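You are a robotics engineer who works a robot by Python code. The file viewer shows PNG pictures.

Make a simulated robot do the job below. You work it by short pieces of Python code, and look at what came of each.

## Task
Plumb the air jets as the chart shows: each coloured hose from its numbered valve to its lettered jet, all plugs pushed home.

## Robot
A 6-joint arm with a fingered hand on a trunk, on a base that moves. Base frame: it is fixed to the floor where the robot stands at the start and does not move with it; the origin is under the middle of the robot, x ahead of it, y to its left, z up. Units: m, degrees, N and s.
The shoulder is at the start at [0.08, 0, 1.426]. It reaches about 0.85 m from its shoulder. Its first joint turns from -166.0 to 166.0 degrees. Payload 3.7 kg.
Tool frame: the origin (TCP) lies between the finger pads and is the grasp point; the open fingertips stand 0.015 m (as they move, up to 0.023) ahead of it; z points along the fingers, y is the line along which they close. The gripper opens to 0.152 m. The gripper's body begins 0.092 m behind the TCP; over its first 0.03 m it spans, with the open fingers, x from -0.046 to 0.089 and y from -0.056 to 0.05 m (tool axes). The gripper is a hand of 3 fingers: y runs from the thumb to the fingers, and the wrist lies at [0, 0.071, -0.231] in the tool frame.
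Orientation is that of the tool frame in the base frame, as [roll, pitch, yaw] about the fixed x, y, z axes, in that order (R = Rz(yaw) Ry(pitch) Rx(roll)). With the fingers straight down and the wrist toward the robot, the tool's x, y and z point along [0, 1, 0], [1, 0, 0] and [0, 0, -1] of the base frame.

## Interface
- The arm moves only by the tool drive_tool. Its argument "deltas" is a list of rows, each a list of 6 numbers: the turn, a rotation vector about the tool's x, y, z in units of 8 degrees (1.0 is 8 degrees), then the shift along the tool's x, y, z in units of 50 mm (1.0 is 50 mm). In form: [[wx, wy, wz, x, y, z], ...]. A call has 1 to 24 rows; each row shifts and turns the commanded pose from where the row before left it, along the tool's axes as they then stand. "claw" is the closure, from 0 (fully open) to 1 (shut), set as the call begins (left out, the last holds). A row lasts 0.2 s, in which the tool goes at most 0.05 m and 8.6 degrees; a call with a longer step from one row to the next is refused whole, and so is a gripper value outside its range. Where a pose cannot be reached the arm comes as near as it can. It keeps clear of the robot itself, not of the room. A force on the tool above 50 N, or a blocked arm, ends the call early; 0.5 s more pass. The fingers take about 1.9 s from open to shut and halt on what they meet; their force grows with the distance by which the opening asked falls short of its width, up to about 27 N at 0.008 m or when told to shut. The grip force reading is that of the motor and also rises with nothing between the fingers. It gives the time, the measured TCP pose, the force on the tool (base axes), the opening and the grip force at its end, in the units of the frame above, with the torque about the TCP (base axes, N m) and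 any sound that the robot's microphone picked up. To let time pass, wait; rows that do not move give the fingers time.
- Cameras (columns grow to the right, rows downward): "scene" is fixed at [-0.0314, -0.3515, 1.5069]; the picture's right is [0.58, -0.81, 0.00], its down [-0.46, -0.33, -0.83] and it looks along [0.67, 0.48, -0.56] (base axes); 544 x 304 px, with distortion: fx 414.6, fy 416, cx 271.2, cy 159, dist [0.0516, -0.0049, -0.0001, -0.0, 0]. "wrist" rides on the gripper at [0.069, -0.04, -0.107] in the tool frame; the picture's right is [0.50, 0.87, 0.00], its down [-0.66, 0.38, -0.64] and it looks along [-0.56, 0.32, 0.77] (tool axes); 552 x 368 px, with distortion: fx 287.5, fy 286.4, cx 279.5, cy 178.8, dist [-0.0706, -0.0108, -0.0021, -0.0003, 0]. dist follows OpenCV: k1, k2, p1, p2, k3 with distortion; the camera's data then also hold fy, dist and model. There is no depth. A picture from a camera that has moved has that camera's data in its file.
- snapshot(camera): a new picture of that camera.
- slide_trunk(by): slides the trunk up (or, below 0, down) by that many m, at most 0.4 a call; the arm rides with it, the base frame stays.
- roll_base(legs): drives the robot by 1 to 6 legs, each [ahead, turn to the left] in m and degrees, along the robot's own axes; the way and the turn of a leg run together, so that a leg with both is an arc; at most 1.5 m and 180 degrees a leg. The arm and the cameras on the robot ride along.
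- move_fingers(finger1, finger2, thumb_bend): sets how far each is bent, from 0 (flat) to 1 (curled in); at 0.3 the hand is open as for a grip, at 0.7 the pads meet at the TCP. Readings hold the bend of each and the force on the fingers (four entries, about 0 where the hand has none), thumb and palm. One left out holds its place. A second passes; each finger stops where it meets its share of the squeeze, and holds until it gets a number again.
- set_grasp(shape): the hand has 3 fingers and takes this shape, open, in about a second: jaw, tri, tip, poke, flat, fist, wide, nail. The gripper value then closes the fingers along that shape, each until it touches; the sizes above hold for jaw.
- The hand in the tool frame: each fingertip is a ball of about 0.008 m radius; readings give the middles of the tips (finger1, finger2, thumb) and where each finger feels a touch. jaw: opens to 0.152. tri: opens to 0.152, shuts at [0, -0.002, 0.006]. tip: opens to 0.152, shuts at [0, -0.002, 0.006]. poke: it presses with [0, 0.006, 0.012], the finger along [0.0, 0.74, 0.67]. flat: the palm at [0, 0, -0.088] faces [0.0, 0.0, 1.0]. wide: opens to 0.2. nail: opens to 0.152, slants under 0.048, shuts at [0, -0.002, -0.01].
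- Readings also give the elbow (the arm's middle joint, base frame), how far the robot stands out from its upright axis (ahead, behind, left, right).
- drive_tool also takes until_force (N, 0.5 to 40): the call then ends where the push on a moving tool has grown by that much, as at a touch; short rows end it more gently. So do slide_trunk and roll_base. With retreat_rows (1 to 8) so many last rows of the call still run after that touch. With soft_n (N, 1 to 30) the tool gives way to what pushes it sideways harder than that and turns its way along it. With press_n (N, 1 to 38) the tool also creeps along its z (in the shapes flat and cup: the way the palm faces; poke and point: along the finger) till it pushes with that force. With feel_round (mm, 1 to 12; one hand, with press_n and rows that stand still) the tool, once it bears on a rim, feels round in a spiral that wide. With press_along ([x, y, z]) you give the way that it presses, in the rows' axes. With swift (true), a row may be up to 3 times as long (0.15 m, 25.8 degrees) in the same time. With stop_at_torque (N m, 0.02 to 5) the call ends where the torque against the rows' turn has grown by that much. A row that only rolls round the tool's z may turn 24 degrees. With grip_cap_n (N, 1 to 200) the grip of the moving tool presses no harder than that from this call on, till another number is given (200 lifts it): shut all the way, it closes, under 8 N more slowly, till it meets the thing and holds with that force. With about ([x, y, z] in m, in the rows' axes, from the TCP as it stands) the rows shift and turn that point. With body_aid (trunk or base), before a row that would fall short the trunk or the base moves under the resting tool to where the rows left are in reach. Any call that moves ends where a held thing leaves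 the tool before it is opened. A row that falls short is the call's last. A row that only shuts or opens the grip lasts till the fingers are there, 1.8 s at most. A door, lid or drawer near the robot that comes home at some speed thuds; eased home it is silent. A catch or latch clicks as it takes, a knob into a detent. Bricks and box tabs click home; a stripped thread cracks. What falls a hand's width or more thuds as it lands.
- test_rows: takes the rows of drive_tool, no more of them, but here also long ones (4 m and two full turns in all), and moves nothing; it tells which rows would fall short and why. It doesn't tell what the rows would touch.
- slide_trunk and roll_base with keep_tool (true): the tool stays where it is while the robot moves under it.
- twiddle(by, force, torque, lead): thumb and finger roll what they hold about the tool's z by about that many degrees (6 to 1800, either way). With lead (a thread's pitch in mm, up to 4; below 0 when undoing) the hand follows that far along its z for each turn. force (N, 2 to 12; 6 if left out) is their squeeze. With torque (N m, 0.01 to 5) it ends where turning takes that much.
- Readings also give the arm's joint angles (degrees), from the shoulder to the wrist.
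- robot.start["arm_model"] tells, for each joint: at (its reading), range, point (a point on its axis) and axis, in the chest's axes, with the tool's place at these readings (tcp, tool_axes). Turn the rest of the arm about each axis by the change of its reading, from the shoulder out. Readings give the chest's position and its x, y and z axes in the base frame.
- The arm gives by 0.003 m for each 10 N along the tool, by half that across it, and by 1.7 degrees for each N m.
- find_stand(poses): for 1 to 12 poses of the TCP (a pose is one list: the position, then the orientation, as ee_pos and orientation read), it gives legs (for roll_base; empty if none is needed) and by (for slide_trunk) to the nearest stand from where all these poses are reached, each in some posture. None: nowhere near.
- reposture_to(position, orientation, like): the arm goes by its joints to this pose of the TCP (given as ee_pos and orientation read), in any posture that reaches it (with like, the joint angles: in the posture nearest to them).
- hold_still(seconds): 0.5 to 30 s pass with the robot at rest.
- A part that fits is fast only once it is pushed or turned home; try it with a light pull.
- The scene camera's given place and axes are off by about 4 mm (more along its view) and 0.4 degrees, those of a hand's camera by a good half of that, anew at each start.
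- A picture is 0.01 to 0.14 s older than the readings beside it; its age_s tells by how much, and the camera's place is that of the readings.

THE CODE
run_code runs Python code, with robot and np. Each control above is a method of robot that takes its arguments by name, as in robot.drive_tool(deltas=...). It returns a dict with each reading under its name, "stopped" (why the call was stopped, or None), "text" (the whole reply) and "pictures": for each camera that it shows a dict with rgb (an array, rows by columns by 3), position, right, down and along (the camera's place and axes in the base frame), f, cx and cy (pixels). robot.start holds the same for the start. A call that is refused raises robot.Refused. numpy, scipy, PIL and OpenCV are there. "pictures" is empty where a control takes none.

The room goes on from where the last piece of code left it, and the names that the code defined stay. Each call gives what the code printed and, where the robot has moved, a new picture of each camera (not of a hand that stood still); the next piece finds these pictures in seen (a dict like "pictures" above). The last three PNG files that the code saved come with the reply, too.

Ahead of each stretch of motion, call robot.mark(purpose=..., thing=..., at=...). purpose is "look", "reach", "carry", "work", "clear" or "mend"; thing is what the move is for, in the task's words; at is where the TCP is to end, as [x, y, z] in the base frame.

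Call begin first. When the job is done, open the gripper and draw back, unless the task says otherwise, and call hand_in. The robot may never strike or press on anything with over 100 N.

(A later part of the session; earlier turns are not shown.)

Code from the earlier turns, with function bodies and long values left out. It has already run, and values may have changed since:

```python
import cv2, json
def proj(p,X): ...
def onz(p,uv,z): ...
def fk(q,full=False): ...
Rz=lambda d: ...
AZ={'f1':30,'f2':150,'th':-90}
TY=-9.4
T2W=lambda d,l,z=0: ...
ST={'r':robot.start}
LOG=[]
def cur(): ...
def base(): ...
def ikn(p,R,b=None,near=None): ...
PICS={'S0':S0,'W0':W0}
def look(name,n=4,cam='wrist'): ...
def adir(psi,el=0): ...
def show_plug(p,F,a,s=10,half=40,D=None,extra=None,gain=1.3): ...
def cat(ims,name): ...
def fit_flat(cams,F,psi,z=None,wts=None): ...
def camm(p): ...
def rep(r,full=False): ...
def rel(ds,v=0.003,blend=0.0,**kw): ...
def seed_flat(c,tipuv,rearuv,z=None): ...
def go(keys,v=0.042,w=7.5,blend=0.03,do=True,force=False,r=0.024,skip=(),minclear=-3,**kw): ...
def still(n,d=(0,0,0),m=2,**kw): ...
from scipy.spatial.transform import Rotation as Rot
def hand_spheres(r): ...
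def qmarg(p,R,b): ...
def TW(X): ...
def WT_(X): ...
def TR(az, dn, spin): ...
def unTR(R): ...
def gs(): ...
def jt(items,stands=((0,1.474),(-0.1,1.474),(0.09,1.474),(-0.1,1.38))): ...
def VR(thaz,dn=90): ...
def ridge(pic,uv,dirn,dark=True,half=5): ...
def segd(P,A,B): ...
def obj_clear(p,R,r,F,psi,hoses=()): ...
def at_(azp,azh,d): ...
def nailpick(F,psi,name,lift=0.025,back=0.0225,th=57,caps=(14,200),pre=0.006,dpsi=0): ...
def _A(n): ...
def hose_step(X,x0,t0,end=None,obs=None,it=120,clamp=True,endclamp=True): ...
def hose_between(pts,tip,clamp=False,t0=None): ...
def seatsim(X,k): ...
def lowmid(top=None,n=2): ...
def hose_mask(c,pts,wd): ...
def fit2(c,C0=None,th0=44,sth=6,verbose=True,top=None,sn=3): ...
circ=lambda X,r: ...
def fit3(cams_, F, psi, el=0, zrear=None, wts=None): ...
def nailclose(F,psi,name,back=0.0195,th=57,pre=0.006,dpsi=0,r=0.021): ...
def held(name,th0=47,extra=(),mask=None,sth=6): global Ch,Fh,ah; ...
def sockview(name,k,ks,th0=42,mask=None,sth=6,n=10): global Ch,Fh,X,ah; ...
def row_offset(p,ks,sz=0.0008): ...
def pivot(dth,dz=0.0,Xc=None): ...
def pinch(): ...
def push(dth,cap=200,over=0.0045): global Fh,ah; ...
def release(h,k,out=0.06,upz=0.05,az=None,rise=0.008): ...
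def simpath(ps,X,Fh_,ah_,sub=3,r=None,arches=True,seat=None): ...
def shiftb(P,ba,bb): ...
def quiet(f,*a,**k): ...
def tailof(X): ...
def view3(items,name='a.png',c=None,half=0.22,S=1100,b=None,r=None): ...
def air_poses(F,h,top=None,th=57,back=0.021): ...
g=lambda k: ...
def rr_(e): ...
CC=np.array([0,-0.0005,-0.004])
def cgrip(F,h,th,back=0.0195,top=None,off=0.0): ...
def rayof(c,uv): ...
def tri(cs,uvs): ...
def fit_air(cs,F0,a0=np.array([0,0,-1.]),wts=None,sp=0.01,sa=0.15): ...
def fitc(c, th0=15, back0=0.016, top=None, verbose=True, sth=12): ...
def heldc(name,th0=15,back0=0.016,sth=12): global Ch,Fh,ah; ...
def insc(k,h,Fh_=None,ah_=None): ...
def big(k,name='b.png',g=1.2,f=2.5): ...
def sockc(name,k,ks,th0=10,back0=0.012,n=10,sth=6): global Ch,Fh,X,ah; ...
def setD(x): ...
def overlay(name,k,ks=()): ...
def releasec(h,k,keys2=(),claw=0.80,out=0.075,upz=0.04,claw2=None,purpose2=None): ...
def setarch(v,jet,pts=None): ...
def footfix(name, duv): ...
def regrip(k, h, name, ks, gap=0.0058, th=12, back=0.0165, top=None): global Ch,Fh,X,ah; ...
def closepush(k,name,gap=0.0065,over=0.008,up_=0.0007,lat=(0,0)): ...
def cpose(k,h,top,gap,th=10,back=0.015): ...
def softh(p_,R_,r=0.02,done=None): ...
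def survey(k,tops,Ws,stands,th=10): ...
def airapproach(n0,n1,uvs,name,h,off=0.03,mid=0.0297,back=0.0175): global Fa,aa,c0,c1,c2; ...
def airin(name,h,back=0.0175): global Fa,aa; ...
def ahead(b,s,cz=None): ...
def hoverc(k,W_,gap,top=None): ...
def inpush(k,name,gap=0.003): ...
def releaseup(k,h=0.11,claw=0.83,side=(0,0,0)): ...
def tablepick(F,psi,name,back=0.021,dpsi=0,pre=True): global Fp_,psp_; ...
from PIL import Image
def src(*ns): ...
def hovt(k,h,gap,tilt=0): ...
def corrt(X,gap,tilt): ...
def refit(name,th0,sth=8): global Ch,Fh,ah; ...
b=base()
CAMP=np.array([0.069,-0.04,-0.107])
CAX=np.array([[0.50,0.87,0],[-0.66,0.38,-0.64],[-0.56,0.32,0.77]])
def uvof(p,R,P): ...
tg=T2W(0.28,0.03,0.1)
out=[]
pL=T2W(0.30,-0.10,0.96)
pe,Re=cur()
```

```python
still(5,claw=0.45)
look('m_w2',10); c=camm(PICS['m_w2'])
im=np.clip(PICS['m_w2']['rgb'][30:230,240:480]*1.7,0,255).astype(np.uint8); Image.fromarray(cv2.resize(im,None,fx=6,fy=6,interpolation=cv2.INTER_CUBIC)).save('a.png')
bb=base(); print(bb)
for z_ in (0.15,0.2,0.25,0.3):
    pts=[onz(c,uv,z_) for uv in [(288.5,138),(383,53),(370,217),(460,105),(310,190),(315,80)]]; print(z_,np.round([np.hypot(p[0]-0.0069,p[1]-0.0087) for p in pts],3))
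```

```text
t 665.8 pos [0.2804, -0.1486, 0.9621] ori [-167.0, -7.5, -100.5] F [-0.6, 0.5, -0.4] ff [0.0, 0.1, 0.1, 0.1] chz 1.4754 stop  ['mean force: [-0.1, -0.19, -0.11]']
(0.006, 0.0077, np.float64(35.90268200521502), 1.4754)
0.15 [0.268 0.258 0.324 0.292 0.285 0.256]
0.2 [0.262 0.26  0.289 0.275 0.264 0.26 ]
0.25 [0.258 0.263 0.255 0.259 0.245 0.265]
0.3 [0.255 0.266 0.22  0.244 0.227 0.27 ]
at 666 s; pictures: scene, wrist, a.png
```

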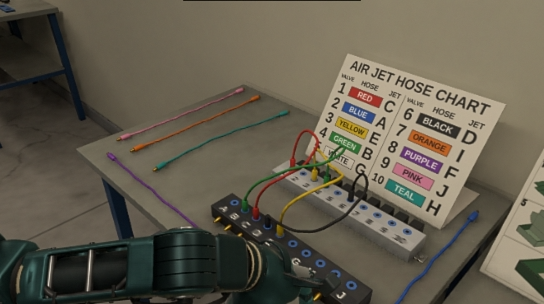

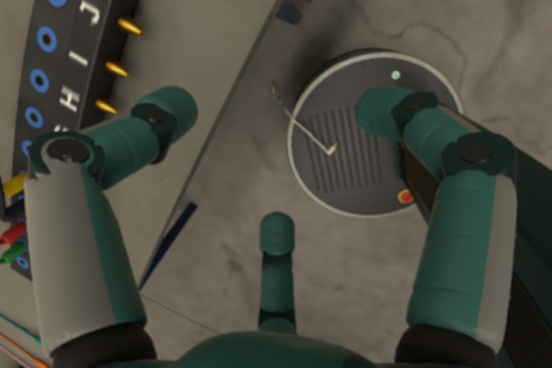

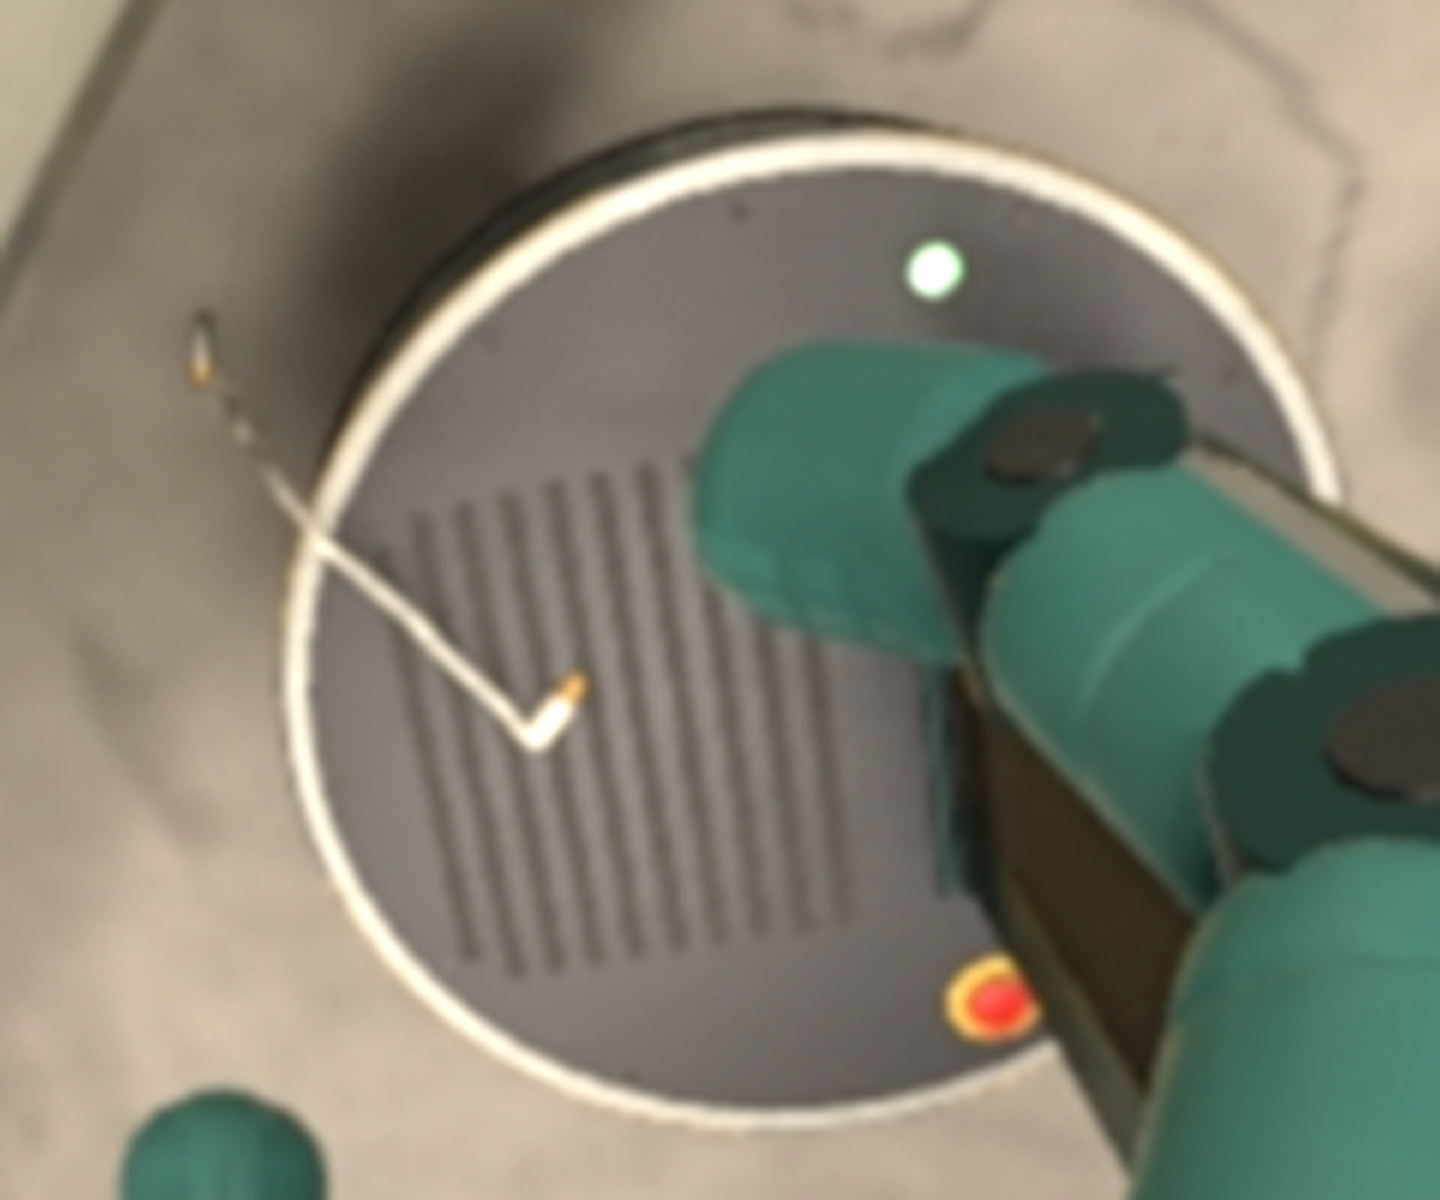

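```python
def inb(p,bb=None):
    bb=bb or base(); return np.round(Rz(-bb[2])@(p-np.array([bb[0],bb[1],0])),3)
for nm_,uv,z_ in [('floor rear',(273.8,82.5),0.007),('floor tip',(273.3,93.8),0.007),('rim',(293,120),0.245),('top rear',(328.8,153.8),0.247),('top tip',(336.8,143),0.247)]:
    p=onz(c,uv,z_); print(nm_,np.round(p,3),np.round(WT_(p),3),inb(p))
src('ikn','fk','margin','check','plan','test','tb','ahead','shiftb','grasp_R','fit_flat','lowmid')
print(robot.start['arm_model'])
```

```text
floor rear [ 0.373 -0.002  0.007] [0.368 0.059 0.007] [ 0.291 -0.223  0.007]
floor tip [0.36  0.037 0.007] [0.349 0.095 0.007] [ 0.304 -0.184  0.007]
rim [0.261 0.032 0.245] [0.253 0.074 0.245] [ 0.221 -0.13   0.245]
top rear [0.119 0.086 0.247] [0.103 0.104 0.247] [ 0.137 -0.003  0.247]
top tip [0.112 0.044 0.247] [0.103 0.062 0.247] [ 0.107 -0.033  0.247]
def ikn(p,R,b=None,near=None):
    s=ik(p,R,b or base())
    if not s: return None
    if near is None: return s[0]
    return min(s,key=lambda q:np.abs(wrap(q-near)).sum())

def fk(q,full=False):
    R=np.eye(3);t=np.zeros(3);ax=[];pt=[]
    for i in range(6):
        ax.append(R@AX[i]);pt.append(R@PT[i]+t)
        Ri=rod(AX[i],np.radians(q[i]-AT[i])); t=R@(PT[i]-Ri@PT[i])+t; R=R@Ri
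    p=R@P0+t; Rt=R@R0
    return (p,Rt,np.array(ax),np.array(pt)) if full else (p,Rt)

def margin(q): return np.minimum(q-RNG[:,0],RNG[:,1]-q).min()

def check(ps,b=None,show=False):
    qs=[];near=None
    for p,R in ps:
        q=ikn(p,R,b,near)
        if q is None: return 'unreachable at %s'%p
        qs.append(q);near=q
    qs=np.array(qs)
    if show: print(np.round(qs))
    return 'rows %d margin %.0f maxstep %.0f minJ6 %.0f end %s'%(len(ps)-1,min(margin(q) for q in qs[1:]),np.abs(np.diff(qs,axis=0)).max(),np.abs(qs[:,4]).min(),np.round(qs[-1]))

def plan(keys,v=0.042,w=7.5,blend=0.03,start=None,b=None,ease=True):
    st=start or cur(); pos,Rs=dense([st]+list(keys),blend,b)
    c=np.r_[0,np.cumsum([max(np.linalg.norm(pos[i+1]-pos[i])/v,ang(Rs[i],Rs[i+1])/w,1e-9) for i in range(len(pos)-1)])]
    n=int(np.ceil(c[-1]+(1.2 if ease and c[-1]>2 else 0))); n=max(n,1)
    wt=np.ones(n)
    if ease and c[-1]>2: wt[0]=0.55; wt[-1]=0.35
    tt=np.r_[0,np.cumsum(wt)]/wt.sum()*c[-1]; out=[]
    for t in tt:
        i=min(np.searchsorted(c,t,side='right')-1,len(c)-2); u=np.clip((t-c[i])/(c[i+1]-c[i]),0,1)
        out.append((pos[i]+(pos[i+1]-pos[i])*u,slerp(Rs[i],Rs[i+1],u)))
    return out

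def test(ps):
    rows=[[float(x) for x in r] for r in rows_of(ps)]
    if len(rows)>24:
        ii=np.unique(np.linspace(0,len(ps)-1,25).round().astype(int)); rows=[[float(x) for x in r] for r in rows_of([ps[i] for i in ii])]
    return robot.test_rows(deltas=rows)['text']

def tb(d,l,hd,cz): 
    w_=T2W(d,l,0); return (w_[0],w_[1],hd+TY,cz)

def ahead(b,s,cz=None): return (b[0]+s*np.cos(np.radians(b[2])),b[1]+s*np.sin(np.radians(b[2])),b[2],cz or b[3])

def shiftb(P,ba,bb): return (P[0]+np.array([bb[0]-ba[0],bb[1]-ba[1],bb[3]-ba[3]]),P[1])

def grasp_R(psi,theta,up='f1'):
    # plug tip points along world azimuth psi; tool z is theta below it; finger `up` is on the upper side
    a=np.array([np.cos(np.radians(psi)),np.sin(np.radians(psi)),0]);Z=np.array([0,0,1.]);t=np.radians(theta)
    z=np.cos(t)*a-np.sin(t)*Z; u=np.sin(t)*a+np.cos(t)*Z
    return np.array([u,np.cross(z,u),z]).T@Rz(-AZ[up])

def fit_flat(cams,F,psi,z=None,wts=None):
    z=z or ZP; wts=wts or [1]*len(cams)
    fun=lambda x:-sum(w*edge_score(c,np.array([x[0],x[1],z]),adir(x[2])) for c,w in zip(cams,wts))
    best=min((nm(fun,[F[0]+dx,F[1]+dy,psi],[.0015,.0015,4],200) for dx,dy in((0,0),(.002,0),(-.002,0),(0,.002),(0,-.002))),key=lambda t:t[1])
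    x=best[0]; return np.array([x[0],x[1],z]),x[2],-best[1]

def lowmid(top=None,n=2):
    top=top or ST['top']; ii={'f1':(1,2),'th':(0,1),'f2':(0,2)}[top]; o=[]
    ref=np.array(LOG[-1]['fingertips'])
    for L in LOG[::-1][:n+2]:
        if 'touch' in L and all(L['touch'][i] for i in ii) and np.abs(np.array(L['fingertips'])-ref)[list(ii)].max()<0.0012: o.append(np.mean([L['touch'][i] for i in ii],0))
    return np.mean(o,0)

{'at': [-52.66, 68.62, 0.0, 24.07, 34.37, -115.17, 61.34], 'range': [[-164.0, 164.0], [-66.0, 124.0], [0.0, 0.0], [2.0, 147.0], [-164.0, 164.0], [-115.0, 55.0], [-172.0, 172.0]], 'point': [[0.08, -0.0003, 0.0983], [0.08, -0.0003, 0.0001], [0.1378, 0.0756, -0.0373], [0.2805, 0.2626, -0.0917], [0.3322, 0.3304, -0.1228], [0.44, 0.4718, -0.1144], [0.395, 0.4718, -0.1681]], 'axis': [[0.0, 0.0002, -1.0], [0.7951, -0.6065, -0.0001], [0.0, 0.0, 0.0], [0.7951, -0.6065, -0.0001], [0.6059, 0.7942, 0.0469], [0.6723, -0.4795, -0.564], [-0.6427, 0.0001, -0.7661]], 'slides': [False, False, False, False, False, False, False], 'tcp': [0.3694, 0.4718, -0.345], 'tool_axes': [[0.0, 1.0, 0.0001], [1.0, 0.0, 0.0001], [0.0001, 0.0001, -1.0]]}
at 666 s; pictures: none, as the robot has not moved
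```

```python
def floor_ortho(name,z=0.0,ext=(-1.0,1.1,-1.1,1.3),S=300):
    c=camm(PICS[name]); d=np.arange(ext[1],ext[0],-1/S); l=np.arange(ext[3],ext[2],-1/S); D,L=np.meshgrid(d,l,indexing='ij')
    P=np.stack([D,L,np.full_like(D,z)],-1).reshape(-1,3)@Rz(TY).T
    Q=(P-c['position'])@np.array([c['right'],c['down'],c['along']]).T
    ok=(Q[:,2]>0.05)&(np.abs(Q[:,0]/Q[:,2])<1.1)&(np.abs(Q[:,1]/Q[:,2])<0.75)
    uv=np.full((len(P),2),-9.0); uv[ok]=proj(c,P[ok])
    im=cv2.remap(np.clip(PICS[name]['rgb']*1.5,0,255).astype(np.uint8),uv[:,0].reshape(D.shape).astype(np.float32),uv[:,1].reshape(D.shape).astype(np.float32),cv2.INTER_LINEAR)
    f=lambda d_,l_:(int((ext[3]-l_)*S),int((ext[1]-d_)*S))
    cv2.rectangle(im,f(1.0,0.785),f(0.348,-0.21),(255,255,0),1); cv2.circle(im,f(0.005,0.01),int(0.268*S),(0,255,255),1); cv2.circle(im,f(-0.24,-0.24),int(0.268*S),(255,0,255),1)
    return im
print(c.keys()); print([k for k in PICS][:400])
Image.fromarray(floor_ortho('m_w2')).save('a.png')
```

```text
dict_keys(['position', 'right', 'down', 'along', 'f', 'cx', 'cy', 'fy', 'dist', 'model', 'age_s', 'rgb', 'ee', 'tips', 'base', 'mask'])
['S0', 'W0', 'W1', 'S1', 'W2', 'S2', 'W3', 'S3', 'W4', 'W5', 'S5', 'W6', 'S6', 'W7', 'S7', 'W8', 'S8', 'W9', 'W10', 'W11', 'S11', 'W12', 'W13', 'S13', 'S14', 'W14', 'W15', 'S15', 'W16', 'W17', 'W18', 'W19', 'W20', 'W21', 'W22', 'W23', 'W24', 'W25', 'W26', 'W27', 'S28', 'W28', 'W29', 'W30', 'tmp', 'S31', 'W31', 'W32', 'W33', 'S33', 'W34', 'W35', 'W36', 'W37', 'W38', 'W39', 'W40', 'W41', 'W42', 'W43', 'low', 'shut', 'W44', 'W45', 'W46', 'W47', 'W48', 'w100', 's100', 'W49', 'W50', 'W51', 'W52', 'W53', 'W54', 'w101', 's101', 'W56', 'd0', 'd1', 'd2', 'd3', 'd4', 'N1', 'W57', 'e0', 'se0', 'e1', 'se1', 'e2', 'se2', 'e3', 'se3', 'e4', 'W58', 'g0', 'g1', 'g2',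 'W59', 'W60', 'W61', 'h0', 'h1', 'h2', 'h3', 'h4', 'h5', 'W62', 's102', 'W63', 'W64', 'W65', 'W66', 'W67', 'W68', 'W69', 's103', 's200', 'w200', 's201', 'w201', 'w202', 'k1a', 'k1b', 'k1c', 's202', 'k1d', 's203', 'k1e', 's204', 'k1f', 'k2a', 's205', 'k2b', 'k2c', 's206', 'k2d', 'k2e', 's207', 'k3a', 's208', 'k3b', 'k3c', 'k4a', 'k4b', 'k4c', 's209', 's210', 'k4e', 's211', 'k4f', 'k4g', 's212', 'k4h', 's213', 'k4i', 'k5a', 'k5b', 'k6a', 'k6b', 'k6c', 'k7a', 'k7b', 'k7c', 'k8a', 'k8b', 'k80', 'k90', 'k9a', 'k9b', 's214', 'k9c', 'k9d', 'k9e', 'k9f', 'k9g', 's215', 'k9h', 'r1a', 's216', 'r1b', 'r10', 'r1c', 's_now', 'w_now', 'r_up', 'r_ups', 'r_up2', 'r_ups2', 'rC1', 'rC1s', 'rC2', 'rC3', 'rC4', 'rC5', 'rC6', 'rC7', 'rC8', 'rC9', 'rC10', 'rC11', 'rC12', 'rC13', 'rC14', 'rC15', 'rH0s', 'rH0', 'rH1_0', 'rH1_1', 'rH1_2', 'rH1_3', 'rH1', 'rH2', 'rH3', 'rH4', 'rH5', 'rH5s', 'r1as', 'r1d', 'g0s', 'g3', 'g4', 'g5', 'g60', 'g6a', 'g7', 'g8', 'g9s', 'g9', 'g10s', 'gB1', 'gB1s', 'gB2', 'gB3', 'gB4', 'gB5', 'gB6', 'gB7', 'gH0s', 'gH0', 'gH1', 'gH2', 'gH3', 'gH4', 'gH5', 'gH5s', 'g4a', 'g4as', 'g4b', 'g4c', 'g4d', 'g4ds', 'w0', 'w0s', 'w1h', 'w10', 'w1a', 'w2', 'w_s0', 'w_w0', 'w_s1', 'w_h1', 'w_s2', 'w_h2', 'w_s3', 'wG0', 'wG1', 'wG2', 'wG3', 'wG4', 'wG5', 'wG6', 'wG7', 'wG8', 'wG9', 'wG10', 'wG11', 'wG12', 'wG13', 'm_s0', 'm_w1', 'm_w2']
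at 666 s; pictures: a.png
```

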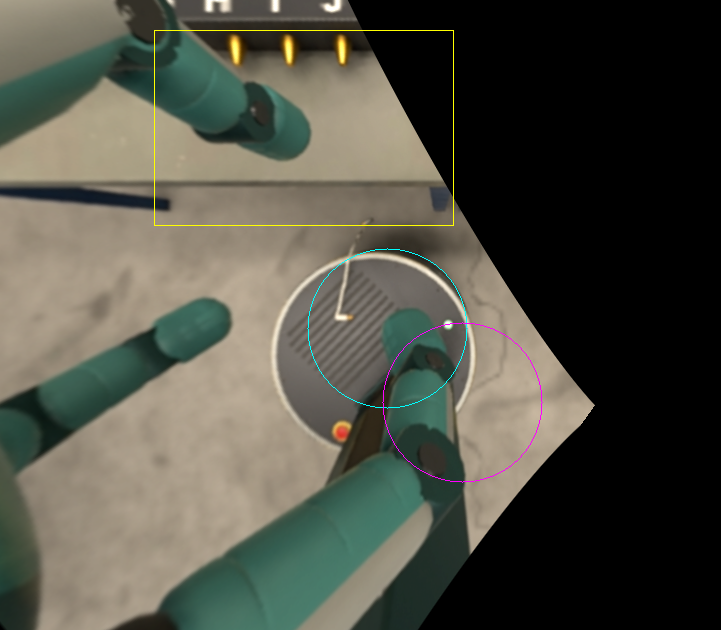

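```python
r=robot.roll_base(legs=[[-0.35,0]]); rep(r); ST['cmd']=cur(); print(r['text'][-300:]); print(base())
look('m_w3',10); c=camm(PICS['m_w3'])
im=np.clip(PICS['m_w3']['rgb'][0:260,170:480]*1.6,0,255).astype(np.uint8); Image.fromarray(cv2.resize(im,None,fx=5,fy=5,interpolation=cv2.INTER_CUBIC)).save('a.png')
```

```text
t 668.3 pos [-0.0048, -0.3543, 0.9609] ori [-167.0, -7.6, -100.5] F [0.1, 0.0, 0.9] ff [0.0, 0.1, 0.1, 0.0] chz 1.4745 stop  []
3.9]
elbow: [-0.2585, -0.0834, 1.1374]
trunk travel left (down, up): [-0.835, 0.005]
robot x, y, heading: [-0.2793, -0.2004, 36.0]
stands out: [0.268, 0.268, 0.304, 0.36]
chest position: [-0.2766, -0.1991, 1.4745]
chest axes: [[0.8092, 0.5875, -0.0021], [-0.5875, 0.8092, 0.0], [0.0017, 0.0012, 1.0]]
(-0.2766, -0.1991, np.float64(35.98061405420623), 1.4745)
at 668 s; pictures: scene, wrist, a.png
```

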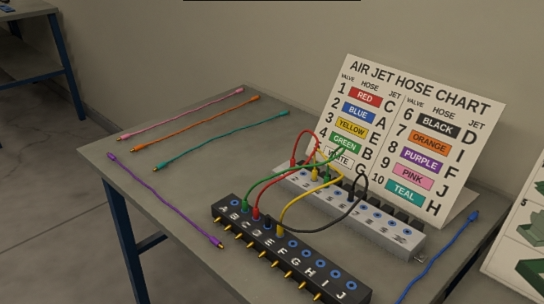

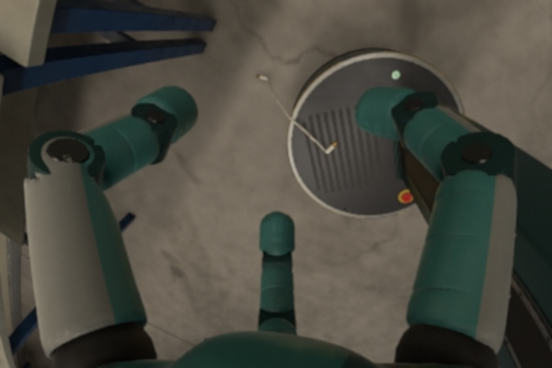

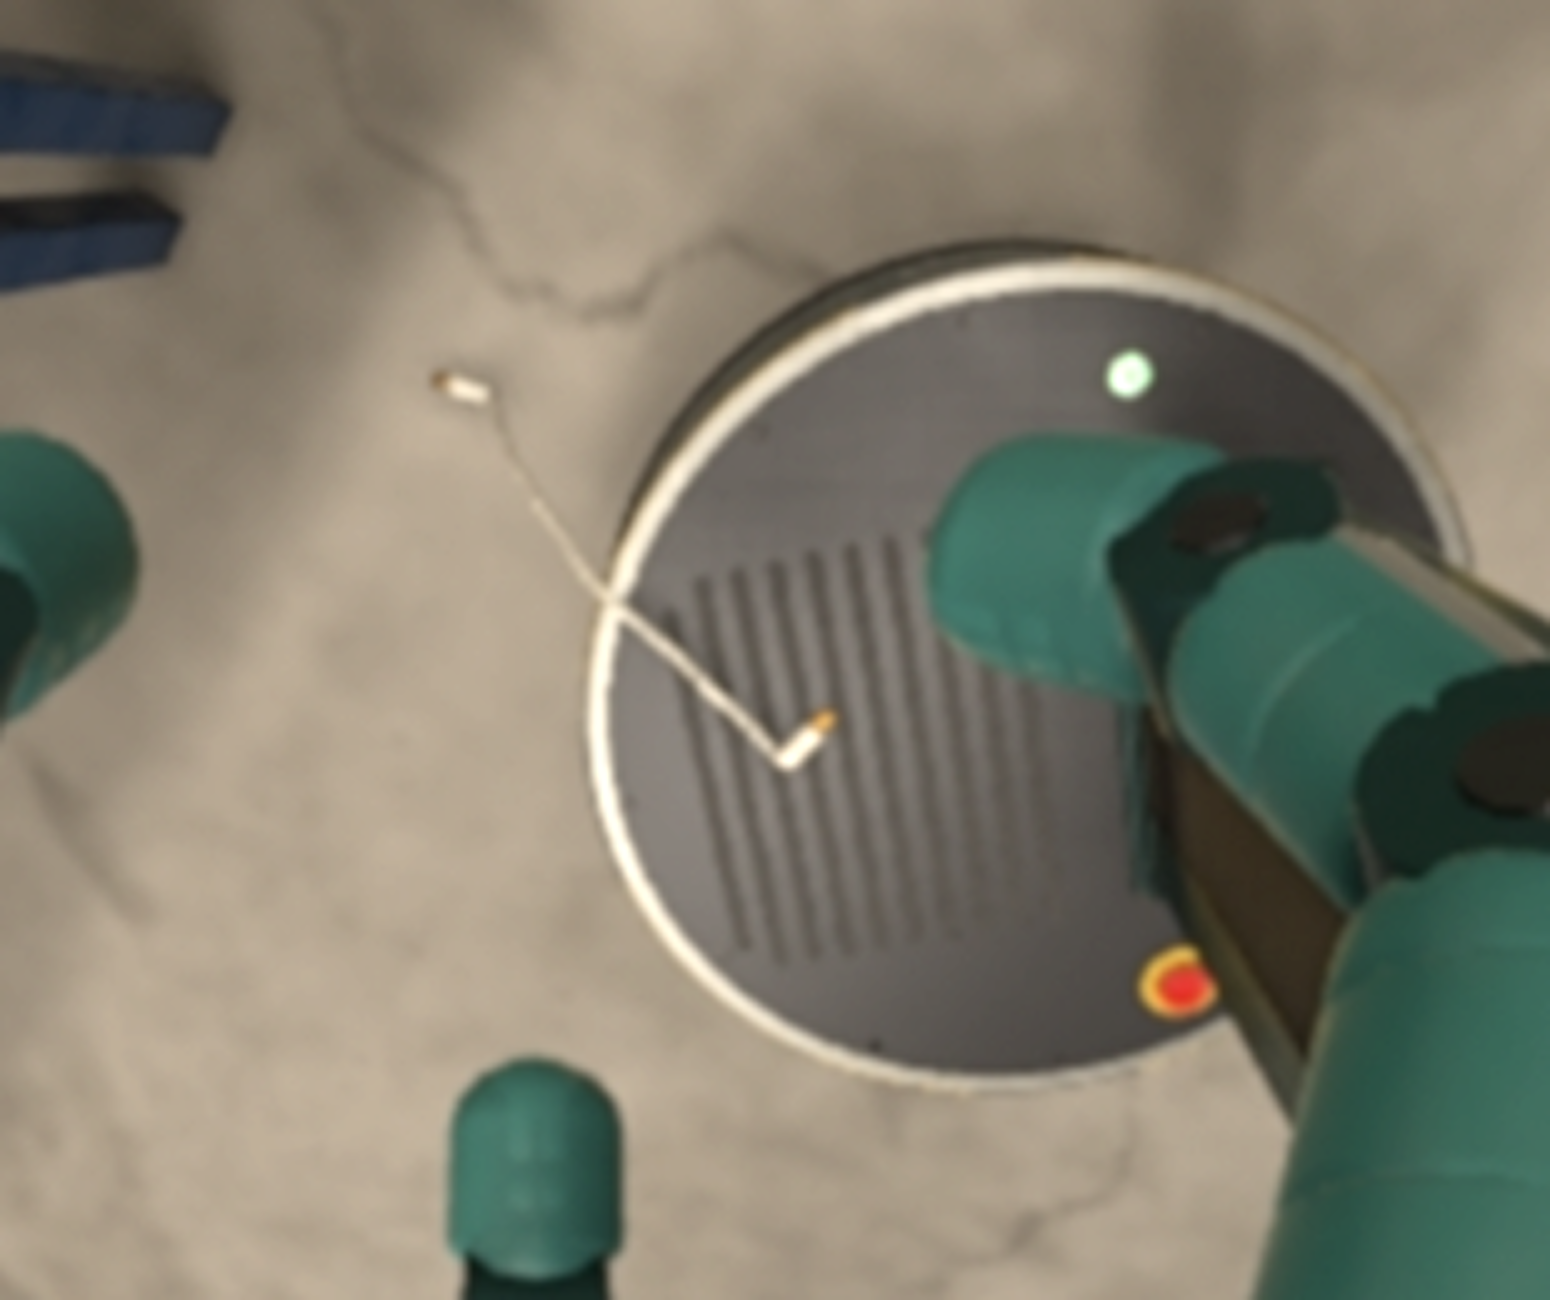

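```python
b=base()
for nm_,uv,z_ in [('floor rear',(267.6,78.5),0.007),('floor tip',(257.0,75.6),0.007),('rim',(292,120),0.245),('top rear',(326.8,153),0.247)]:
    p=onz(c,uv,z_); print(nm_,np.round(p,3),np.round(WT_(p),3),inb(p))
Ff,psf,sc=seed_flat(c,(257,75.6),(267.6,78.5),z=0.007); print(Ff,psf-b[2],sc,inb(Ff))
print(AZ,CC); N_,C_,Rr_=hand_spheres(0.021)
for n,c_,r_ in zip(N_,C_,Rr_):
    if n not in('f1','f2','th'): print(n,np.round(c_*1e3),round(r_*1e3))
```

```text
floor rear [ 0.114 -0.214  0.007] [ 0.147 -0.193  0.007] [ 0.307 -0.242  0.007]
floor tip [ 0.153 -0.209  0.007] [ 0.185 -0.181  0.007] [ 0.342 -0.261  0.007]
rim [-0.021 -0.174  0.245] [ 0.008 -0.175  0.245] [ 0.221 -0.13   0.245]
top rear [-0.16  -0.122  0.247] [-0.138 -0.146  0.247] [ 0.14  -0.006  0.247]
[ 0.1443 -0.21    0.007 ] -30.526430435405747 1.1435040091083284 [ 0.334 -0.256  0.007]
{'f1': 30, 'f2': 150, 'th': -90} [ 0.     -0.0005 -0.004 ]
palm [  30.   17. -100.] 18
palm [ -30.   17. -100.] 18
palm [   0.  -35. -100.] 18
palm [   0.    0. -125.] 45
cam [  74.  -41. -110.] 24
flange [   0.   26. -177.] 40
wrist [   0.   71. -231.] 55
at 668 s; pictures: none, as the robot has not moved
```

```python
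def vR(psi,tilt=0,tdir=0):
    # upright hand, tool x along world azimuth psi; leaned by tilt toward world azimuth tdir
    a=adir(psi); R=np.array([a,np.cross([0,0,-1.],a),[0,0,-1.]]).T
    return Rot.from_rotvec(np.cross([0,0,1.],adir(tdir))*np.radians(tilt)).as_matrix()@R
def armpts(p,R,b):
    q=ikn(p,R,b); return fk(q,True)[3]@Rz(b[2]).T+[b[0],b[1],b[3]]
Pc=Ff-adir(psf)*0.013
for cz in (0.66,0.72,0.78,0.84):
    bb=(b[0],b[1],b[2],cz)
    for z_ in (0.0,0.06,0.2,0.32):
        p_=Pc+[0,0,z_-0.004]; R_=vR(psf); m,q=qmarg(p_,R_,bb)
        print(cz,z_,round(m),None if q is None else (np.round(q),inb(armpts(p_,R_,bb)[2],bb),inb(armpts(p_,R_,bb)[4],bb)))
print(inb(cur()[0]),LOG[-1]['joint angles'])
```

```text
0.66 0.0 23 (array([ 56.,  17.,  56.,  35., -92.,  60.]), array([ 0.154, -0.111,  0.344]), array([ 0.287, -0.31 ,  0.234]))
0.66 0.06 10 (array([  56.,   13.,   75.,   37., -105.,   69.]), array([ 0.142, -0.094,  0.336]), array([ 0.287, -0.31 ,  0.294]))
0.66 0.2 -12 (array([  56.,   16.,  103.,   47., -127.,   91.]), array([ 0.15 , -0.105,  0.341]), array([ 0.287, -0.31 ,  0.433]))
0.66 0.32 -26 (array([  56.,   26.,  115.,   66., -141.,  118.]), array([ 0.182, -0.153,  0.37 ]), array([ 0.287, -0.311,  0.553]))
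0.72 0.0 -99 None
0.72 0.06 23 (array([ 56.,  17.,  56.,  35., -92.,  60.]), array([ 0.154, -0.111,  0.404]), array([ 0.287, -0.31 ,  0.294]))
0.72 0.2 -4 (array([  56.,   13.,   93.,   41., -119.,   81.]), array([ 0.142, -0.093,  0.396]), array([ 0.287, -0.31 ,  0.434]))
0.72 0.32 -20 (array([  56.,   20.,  110.,   55., -135.,  103.]), array([ 0.163, -0.125,  0.412]), array([ 0.287, -0.311,  0.553]))
0.78 0.0 -99 None
0.78 0.06 -99 None
0.78 0.2 6 (array([  56.,   13.,   80.,   38., -109.,   72.]), array([ 0.141, -0.092,  0.455]), array([ 0.287, -0.31 ,  0.434]))
0.78 0.32 -12 (array([  56.,   16.,  103.,   47., -127.,   91.]), array([ 0.15 , -0.105,  0.461]), array([ 0.287, -0.31 ,  0.553]))
0.84 0.0 -99 None
0.84 0.06 -99 None
0.84 0.2 18 (array([ 56.,  15.,  63.,  36., -97.,  63.]), array([ 0.149, -0.103,  0.52 ]), array([ 0.287, -0.31 ,  0.434]))
0.84 0.32 -4 (array([  56.,   13.,   93.,   41., -119.,   81.]), array([ 0.142, -0.093,  0.516]), array([ 0.287, -0.31 ,  0.554]))
[ 0.129 -0.285  0.961] [94.3, -19.6, 0.0, 123.0, 37.0, -63.9, 123.9]
at 668 s; pictures: none, as the robot has not moved
```

```python
CZF=0.685
def vpose(F,psi,dz=0.0,yoff=-0.006,flip=False):
    R_=vR(psi+(180 if flip else 0)); Pc=F-adir(psi)*0.012; p_=Pc-R_@np.array([0,yoff,0]); p_[2]=F[2]-0.007+0.002+dz; return p_,R_
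p_,R_=vpose(Ff,psf); bb=(b[0],b[1],b[2],CZF); print(qmarg(p_-[0,0,0.008],R_,bb),inb(armpts(p_,R_,bb)[2],bb))
robot.mark(purpose='mend',thing='white hose, plug on the floor',at=[float(x) for x in p_])
pH=p_+[0,0,0.06+b[3]-CZF]
go([(pH,R_)],v=0.04,r=0.028,claw=0.76)
r=robot.slide_trunk(by=-0.39); rep(r); ST['cmd']=cur()
look('m_w4',6); big('m_w4','b.png',g=1.5)
```

```text
(np.float64(24.773388286622456), array([ 57.0369,  23.3232,  36.7734,  35.4623, -82.3513,  51.5093])) [ 0.166 -0.133  0.38 ]
rows 16 margin 15 maxstep 9 minJ6 64 end [  57.   15.   67.   36. -100.   64.] | every row is in reach | {}
t 671.8 pos [0.1338, -0.2158, 0.851] ori [-179.7, 0.3, 5.5] F [-0.5, 0.1, -0.4] ff [0.0, 0.0, 0.1, 0.1] chz 1.4744 stop  []
t 676.8 pos [0.1324, -0.2179, 0.4632] ori [-179.7, 0.2, 5.4] F [0.0, -0.3, 0.2] ff [0.0, 0.0, 0.0, 0.0] chz 1.0849 stop  []
at 677 s; pictures: scene, wrist, b.png
```

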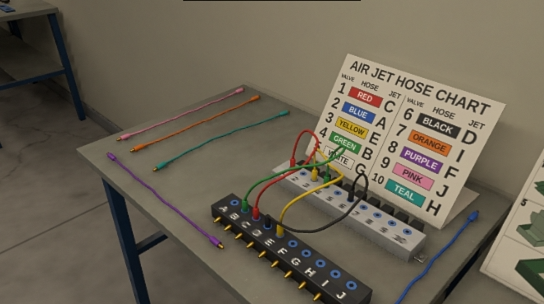

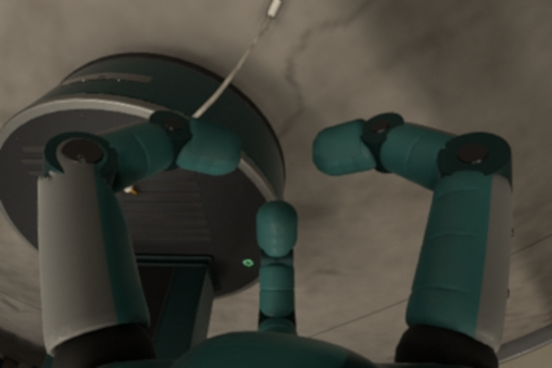

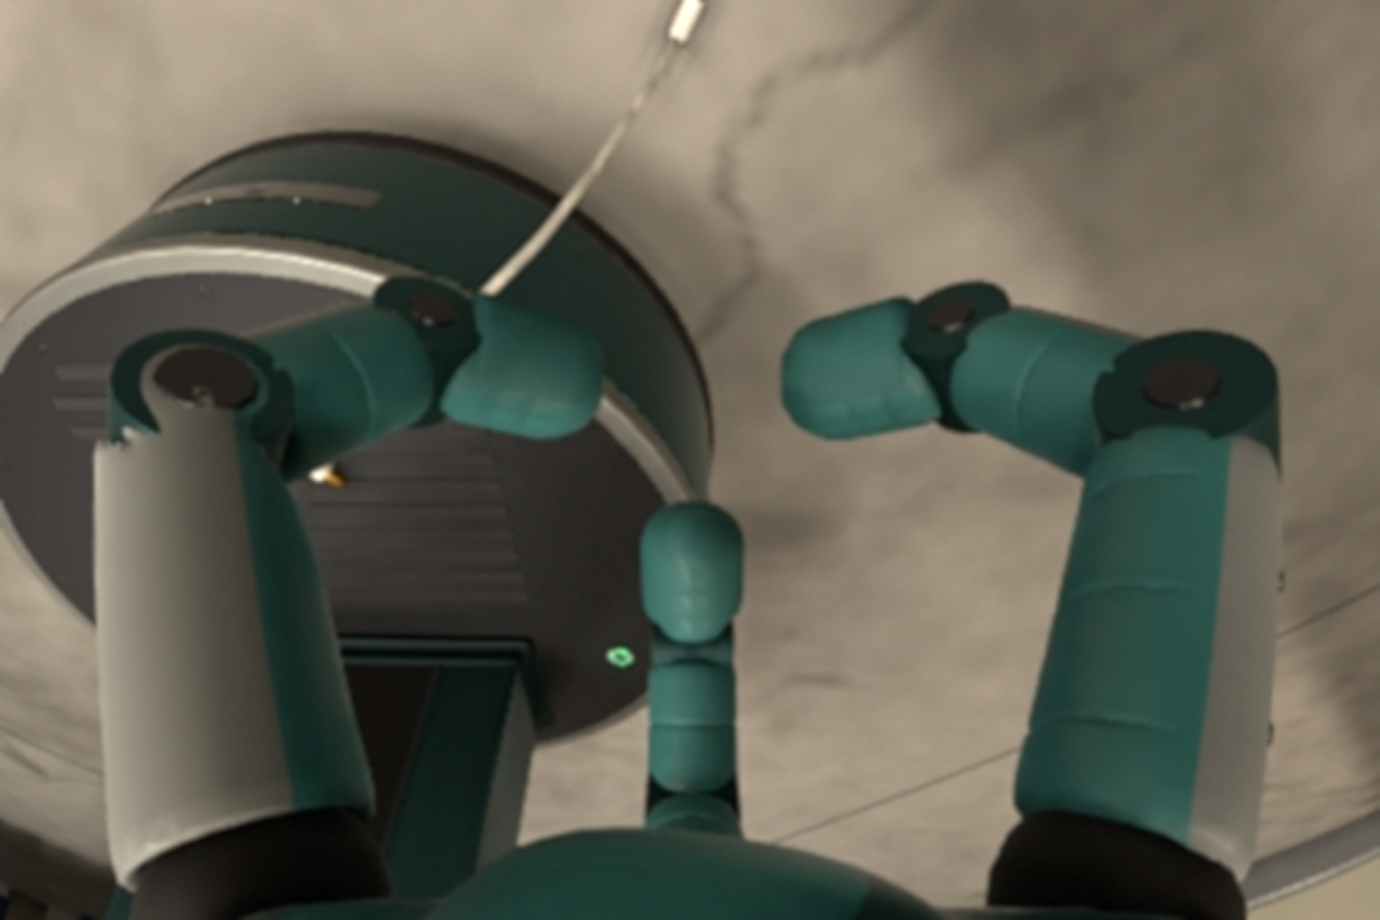

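```python
r=robot.slide_trunk(by=-0.395); rep(r); ST['cmd']=cur(); print(r.get('stopped'))
c=camm(look('m_w5',8)); Ff,psf,sc=fit_flat([c],Ff,psf,z=0.007); print(Ff,psf,sc)
cat([show_plug(c,Ff,adir(psf),s=5,half=55,gain=1.4)],'a.png'); big('m_w5','b.png',g=1.5)
```

```text
t 682.0 pos [0.1321, -0.2165, 0.0668] ori [-179.7, 0.2, 5.4] F [0.3, 0.1, -0.2] ff [0.0, 0.0, 0.0, 0.0] chz 0.6895 stop  []
None
[ 0.1421 -0.2078  0.007 ] 8.231814092981123 1.6622991029487983
at 682 s; pictures: scene, wrist, a.png, b.png
```

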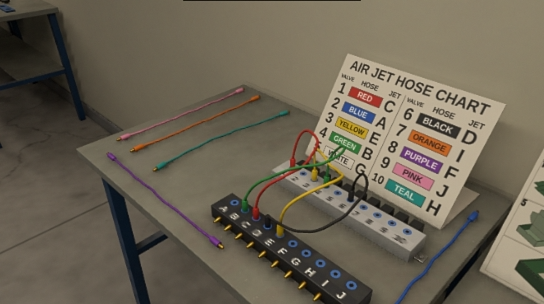

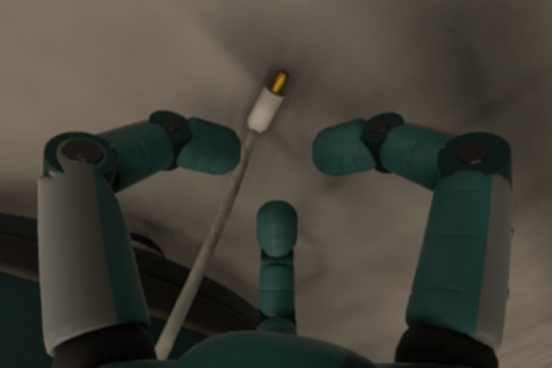

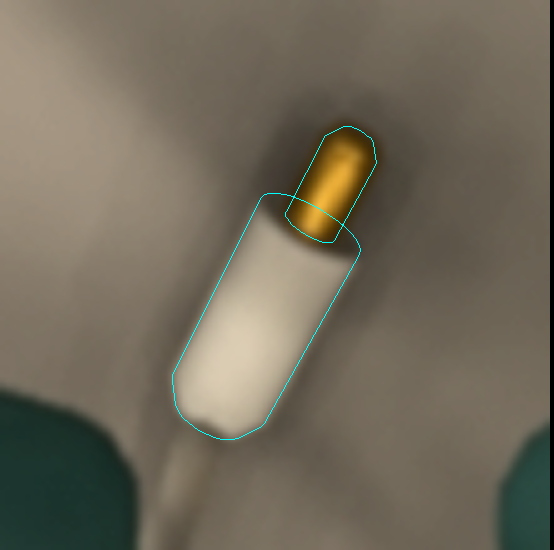

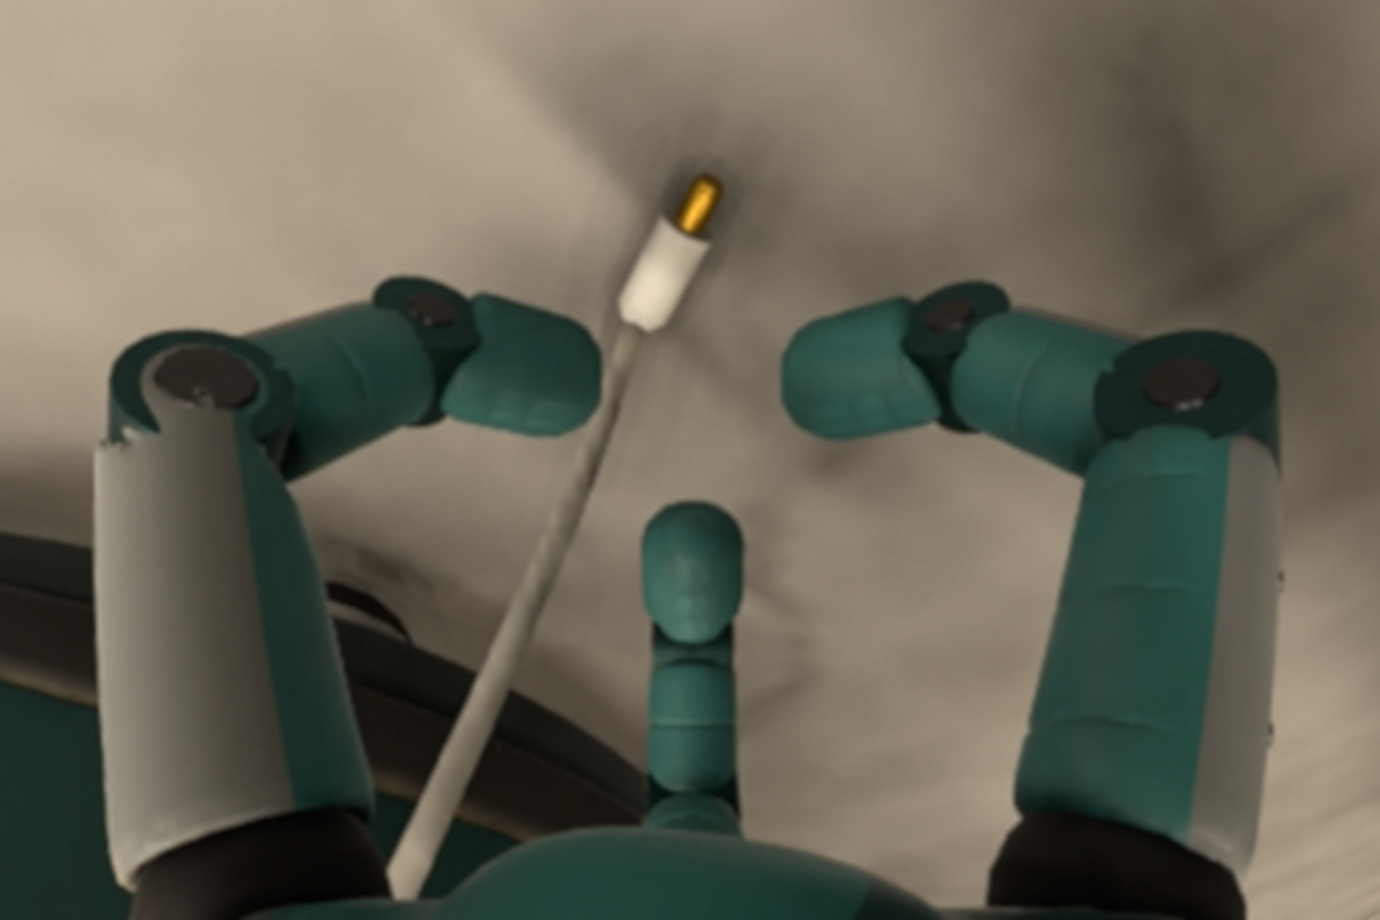

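```python
p_,R_=vpose(Ff,psf); p_=p_+(ST['cmd'][0]-cur()[0])*[1,1,0]; print(qmarg(p_-[0,0,0.008],R_,base()))
go([(p_+[0,0,0.012],R_)],v=0.025,r=0.028)
r=rel([(0,0,-0.022)],v=0.004,until_force=2.5); gs()
c=camm(look('m_w6',8)); F2,ps2,sc=fit_flat([c],Ff,psf,z=0.007); pe,Re=cur(); print(F2,ps2,sc,np.round(Re.T@(F2-adir(ps2)*0.012-pe)*1e3,1))
cat([show_plug(c,F2,adir(ps2),s=5,half=65,gain=1.6)],'a.png')
```

```text
(np.float64(19.276797292905798), array([ 56.4166,  25.6196,  31.2768,  34.829 , -80.795 ,  48.1244]))
rows 4 margin 17 maxstep 8 minJ6 88 end [ 56.  21.  45.  34. -88.  53.] | every row is in reach | {}
t 683.2 pos [0.1313, -0.2161, 0.0149] ori [-180.0, -0.1, 8.3] F [0.1, 0.2, -0.1] ff [0.0, 0.0, 0.0, 0.0] chz 0.6895 stop  []
t 684.9 pos [0.1319, -0.2156, -0.002] ori [-179.9, -0.1, 8.3] F [-0.5, 0.1, 1.2] ff [0.1, 0.6, 0.6, 0.1] chz 0.6895 stop stopped in row 6: the force on the tool changed by as much a []
[0.1, 0.6, 0.6] [[23.1, 12.9, -10.0], [-22.8, 13.0, -10.5], [0.3, -27.1, -10.2]] [[0.0, 0.0, 0.0], [-22.0, 12.6, -3.0], [0.1, -26.8, -1.5]]
[ 0.143  -0.2099  0.007 ] 8.443163105901629 1.4922005904171947 [-0.2 -4.  -9. ]
at 685 s; pictures: scene, wrist, a.png
```

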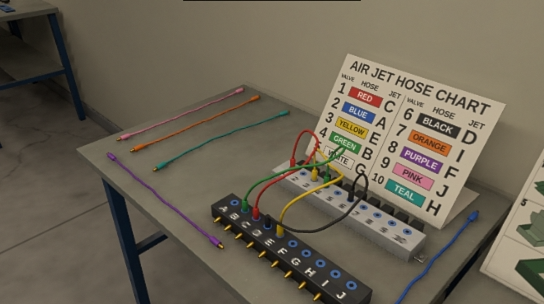

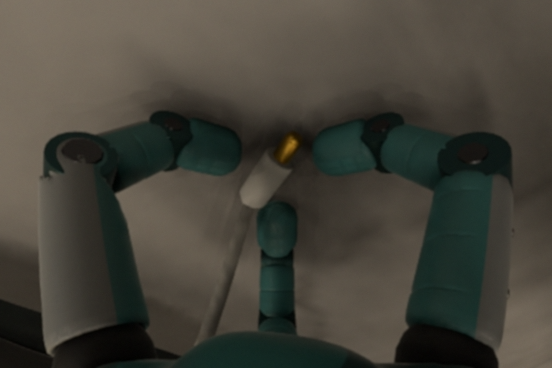

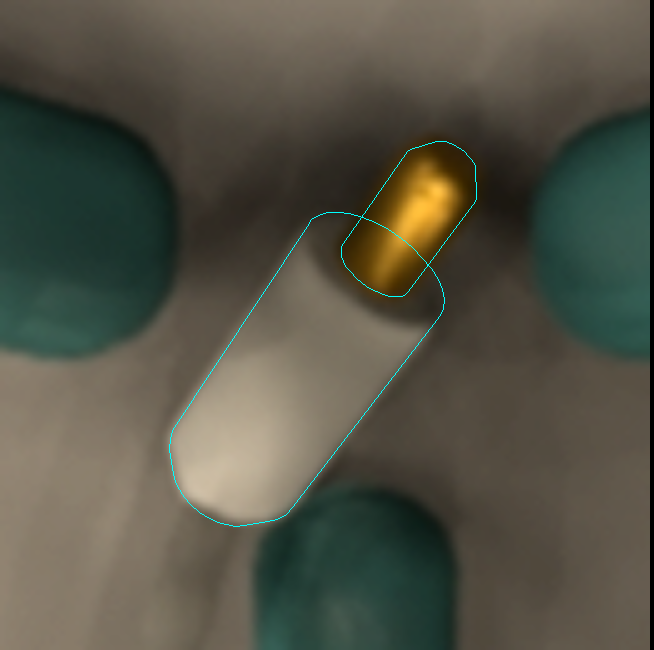

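```python
pe,Re=cur(); d=Re@np.array([0,0.003,0])+[0,0,0.0004]
still(8,d,claw=1.0,grip_cap_n=9); gs()
c=camm(look('m_w7',8)); F2,ps2,sc=fit_flat([c],F2,ps2,z=0.007); pe,Re=cur(); print(F2,ps2,sc,np.round(Re.T@(F2-adir(ps2)*0.012-pe)*1e3,1))
cat([show_plug(c,F2,adir(ps2),s=5,half=65,gain=1.9)],'a.png')
```

```text
t 686.9 pos [0.1318, -0.2184, -0.0019] ori [-180.0, -0.1, 8.3] F [-0.2, -0.1, 1.1] ff [5.7, 4.5, 8.7, 0.0] chz 0.6895 stop  ['mean force: [-0.09, 0.14, 0.65]']
[5.7, 4.5, 8.7] [[11.4, 7.1, -11.1], [-10.6, 5.9, -10.8], [0.8, -18.1, -10.1]] [[9.5, 1.4, -11.1], [-9.6, -0.3, -10.0], [-0.4, -12.0, -10.3]]
[ 0.1399 -0.2133  0.007 ] 0.993417255310808 1.4782151805007553 [-3.1 -5.4 -8.9]
at 687 s; pictures: scene, wrist, a.png
```

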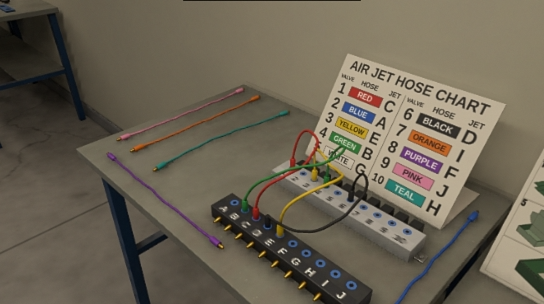

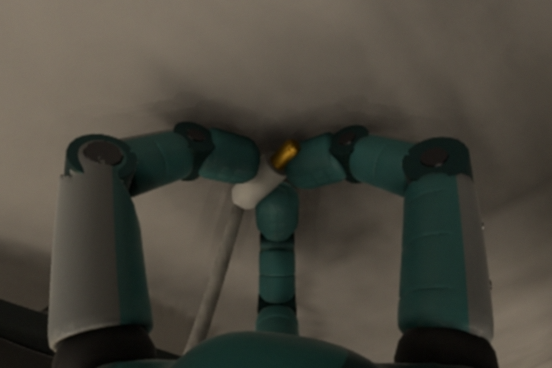

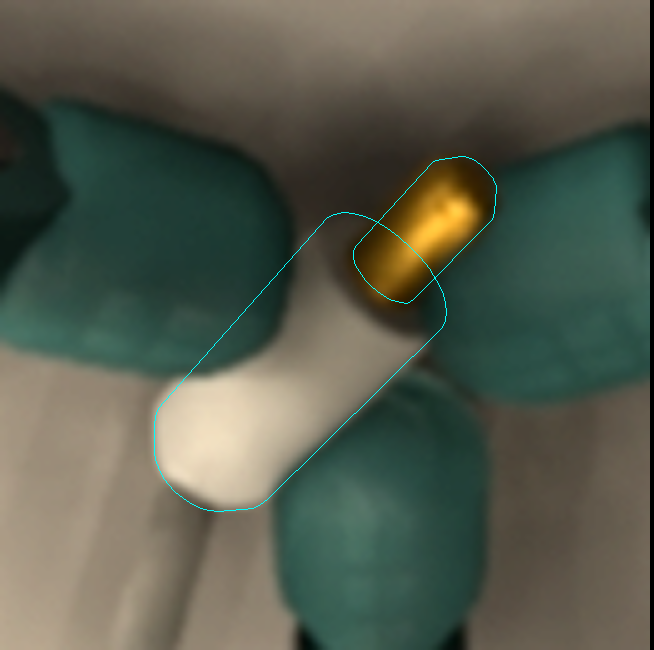

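```python
rel([(0,0,0.016)],v=0.005,claw=1.0,grip_cap_n=14); gs()
rel([(0,0,0.04)],v=0.015); gs()
if min(LOG[-1]['finger forces'][i] for i in (0,1,4))>2:
    r=robot.slide_trunk(by=0.39); rep(r); ST['cmd']=cur(); gs()
look('m_w8',6); big('m_w8','b.png',g=1.5)
```

```text
t 688.2 pos [0.1319, -0.2183, 0.015] ori [-180.0, -0.1, 8.3] F [-0.1, -0.9, 0.2] ff [10.0, 8.9, 15.4, 0.0] chz 0.6895 stop  []
[10.0, 8.9, 15.4] [[10.5, 6.2, -11.7], [-9.2, 6.6, -11.6], [0.8, -18.1, -10.1]] [[8.3, 2.5, -10.8], [-9.4, 0.1, -8.2], [-0.1, -11.7, -9.9]]
t 689.3 pos [0.1311, -0.2179, 0.0529] ori [-179.9, -0.1, 8.3] F [0.3, 0.1, 0.2] ff [9.9, 8.7, 15.3, 0.0] chz 0.6895 stop  []
[9.9, 8.7, 15.3] [[10.5, 6.2, -11.7], [-9.2, 6.6, -11.6], [0.8, -18.1, -10.1]] [[7.7, 2.5, -11.3], [-8.8, 0.8, -7.8], [-1.2, -11.9, -9.8]]
t 694.9 pos [0.1312, -0.2173, 0.4425] ori [-180.0, -0.1, 8.3] F [0.3, -0.9, -0.4] ff [10.2, 8.2, 15.8, 0.0] chz 1.0781 stop  []
[10.2, 8.2, 15.8] [[10.5, 6.2, -11.7], [-9.2, 6.6, -11.6], [0.2, -16.3, -10.9]] [[7.9, 1.6, -10.9], [-8.6, 0.3, -9.5], [-0.3, -12.4, -9.8]]
at 695 s; pictures: scene, wrist, b.png
```

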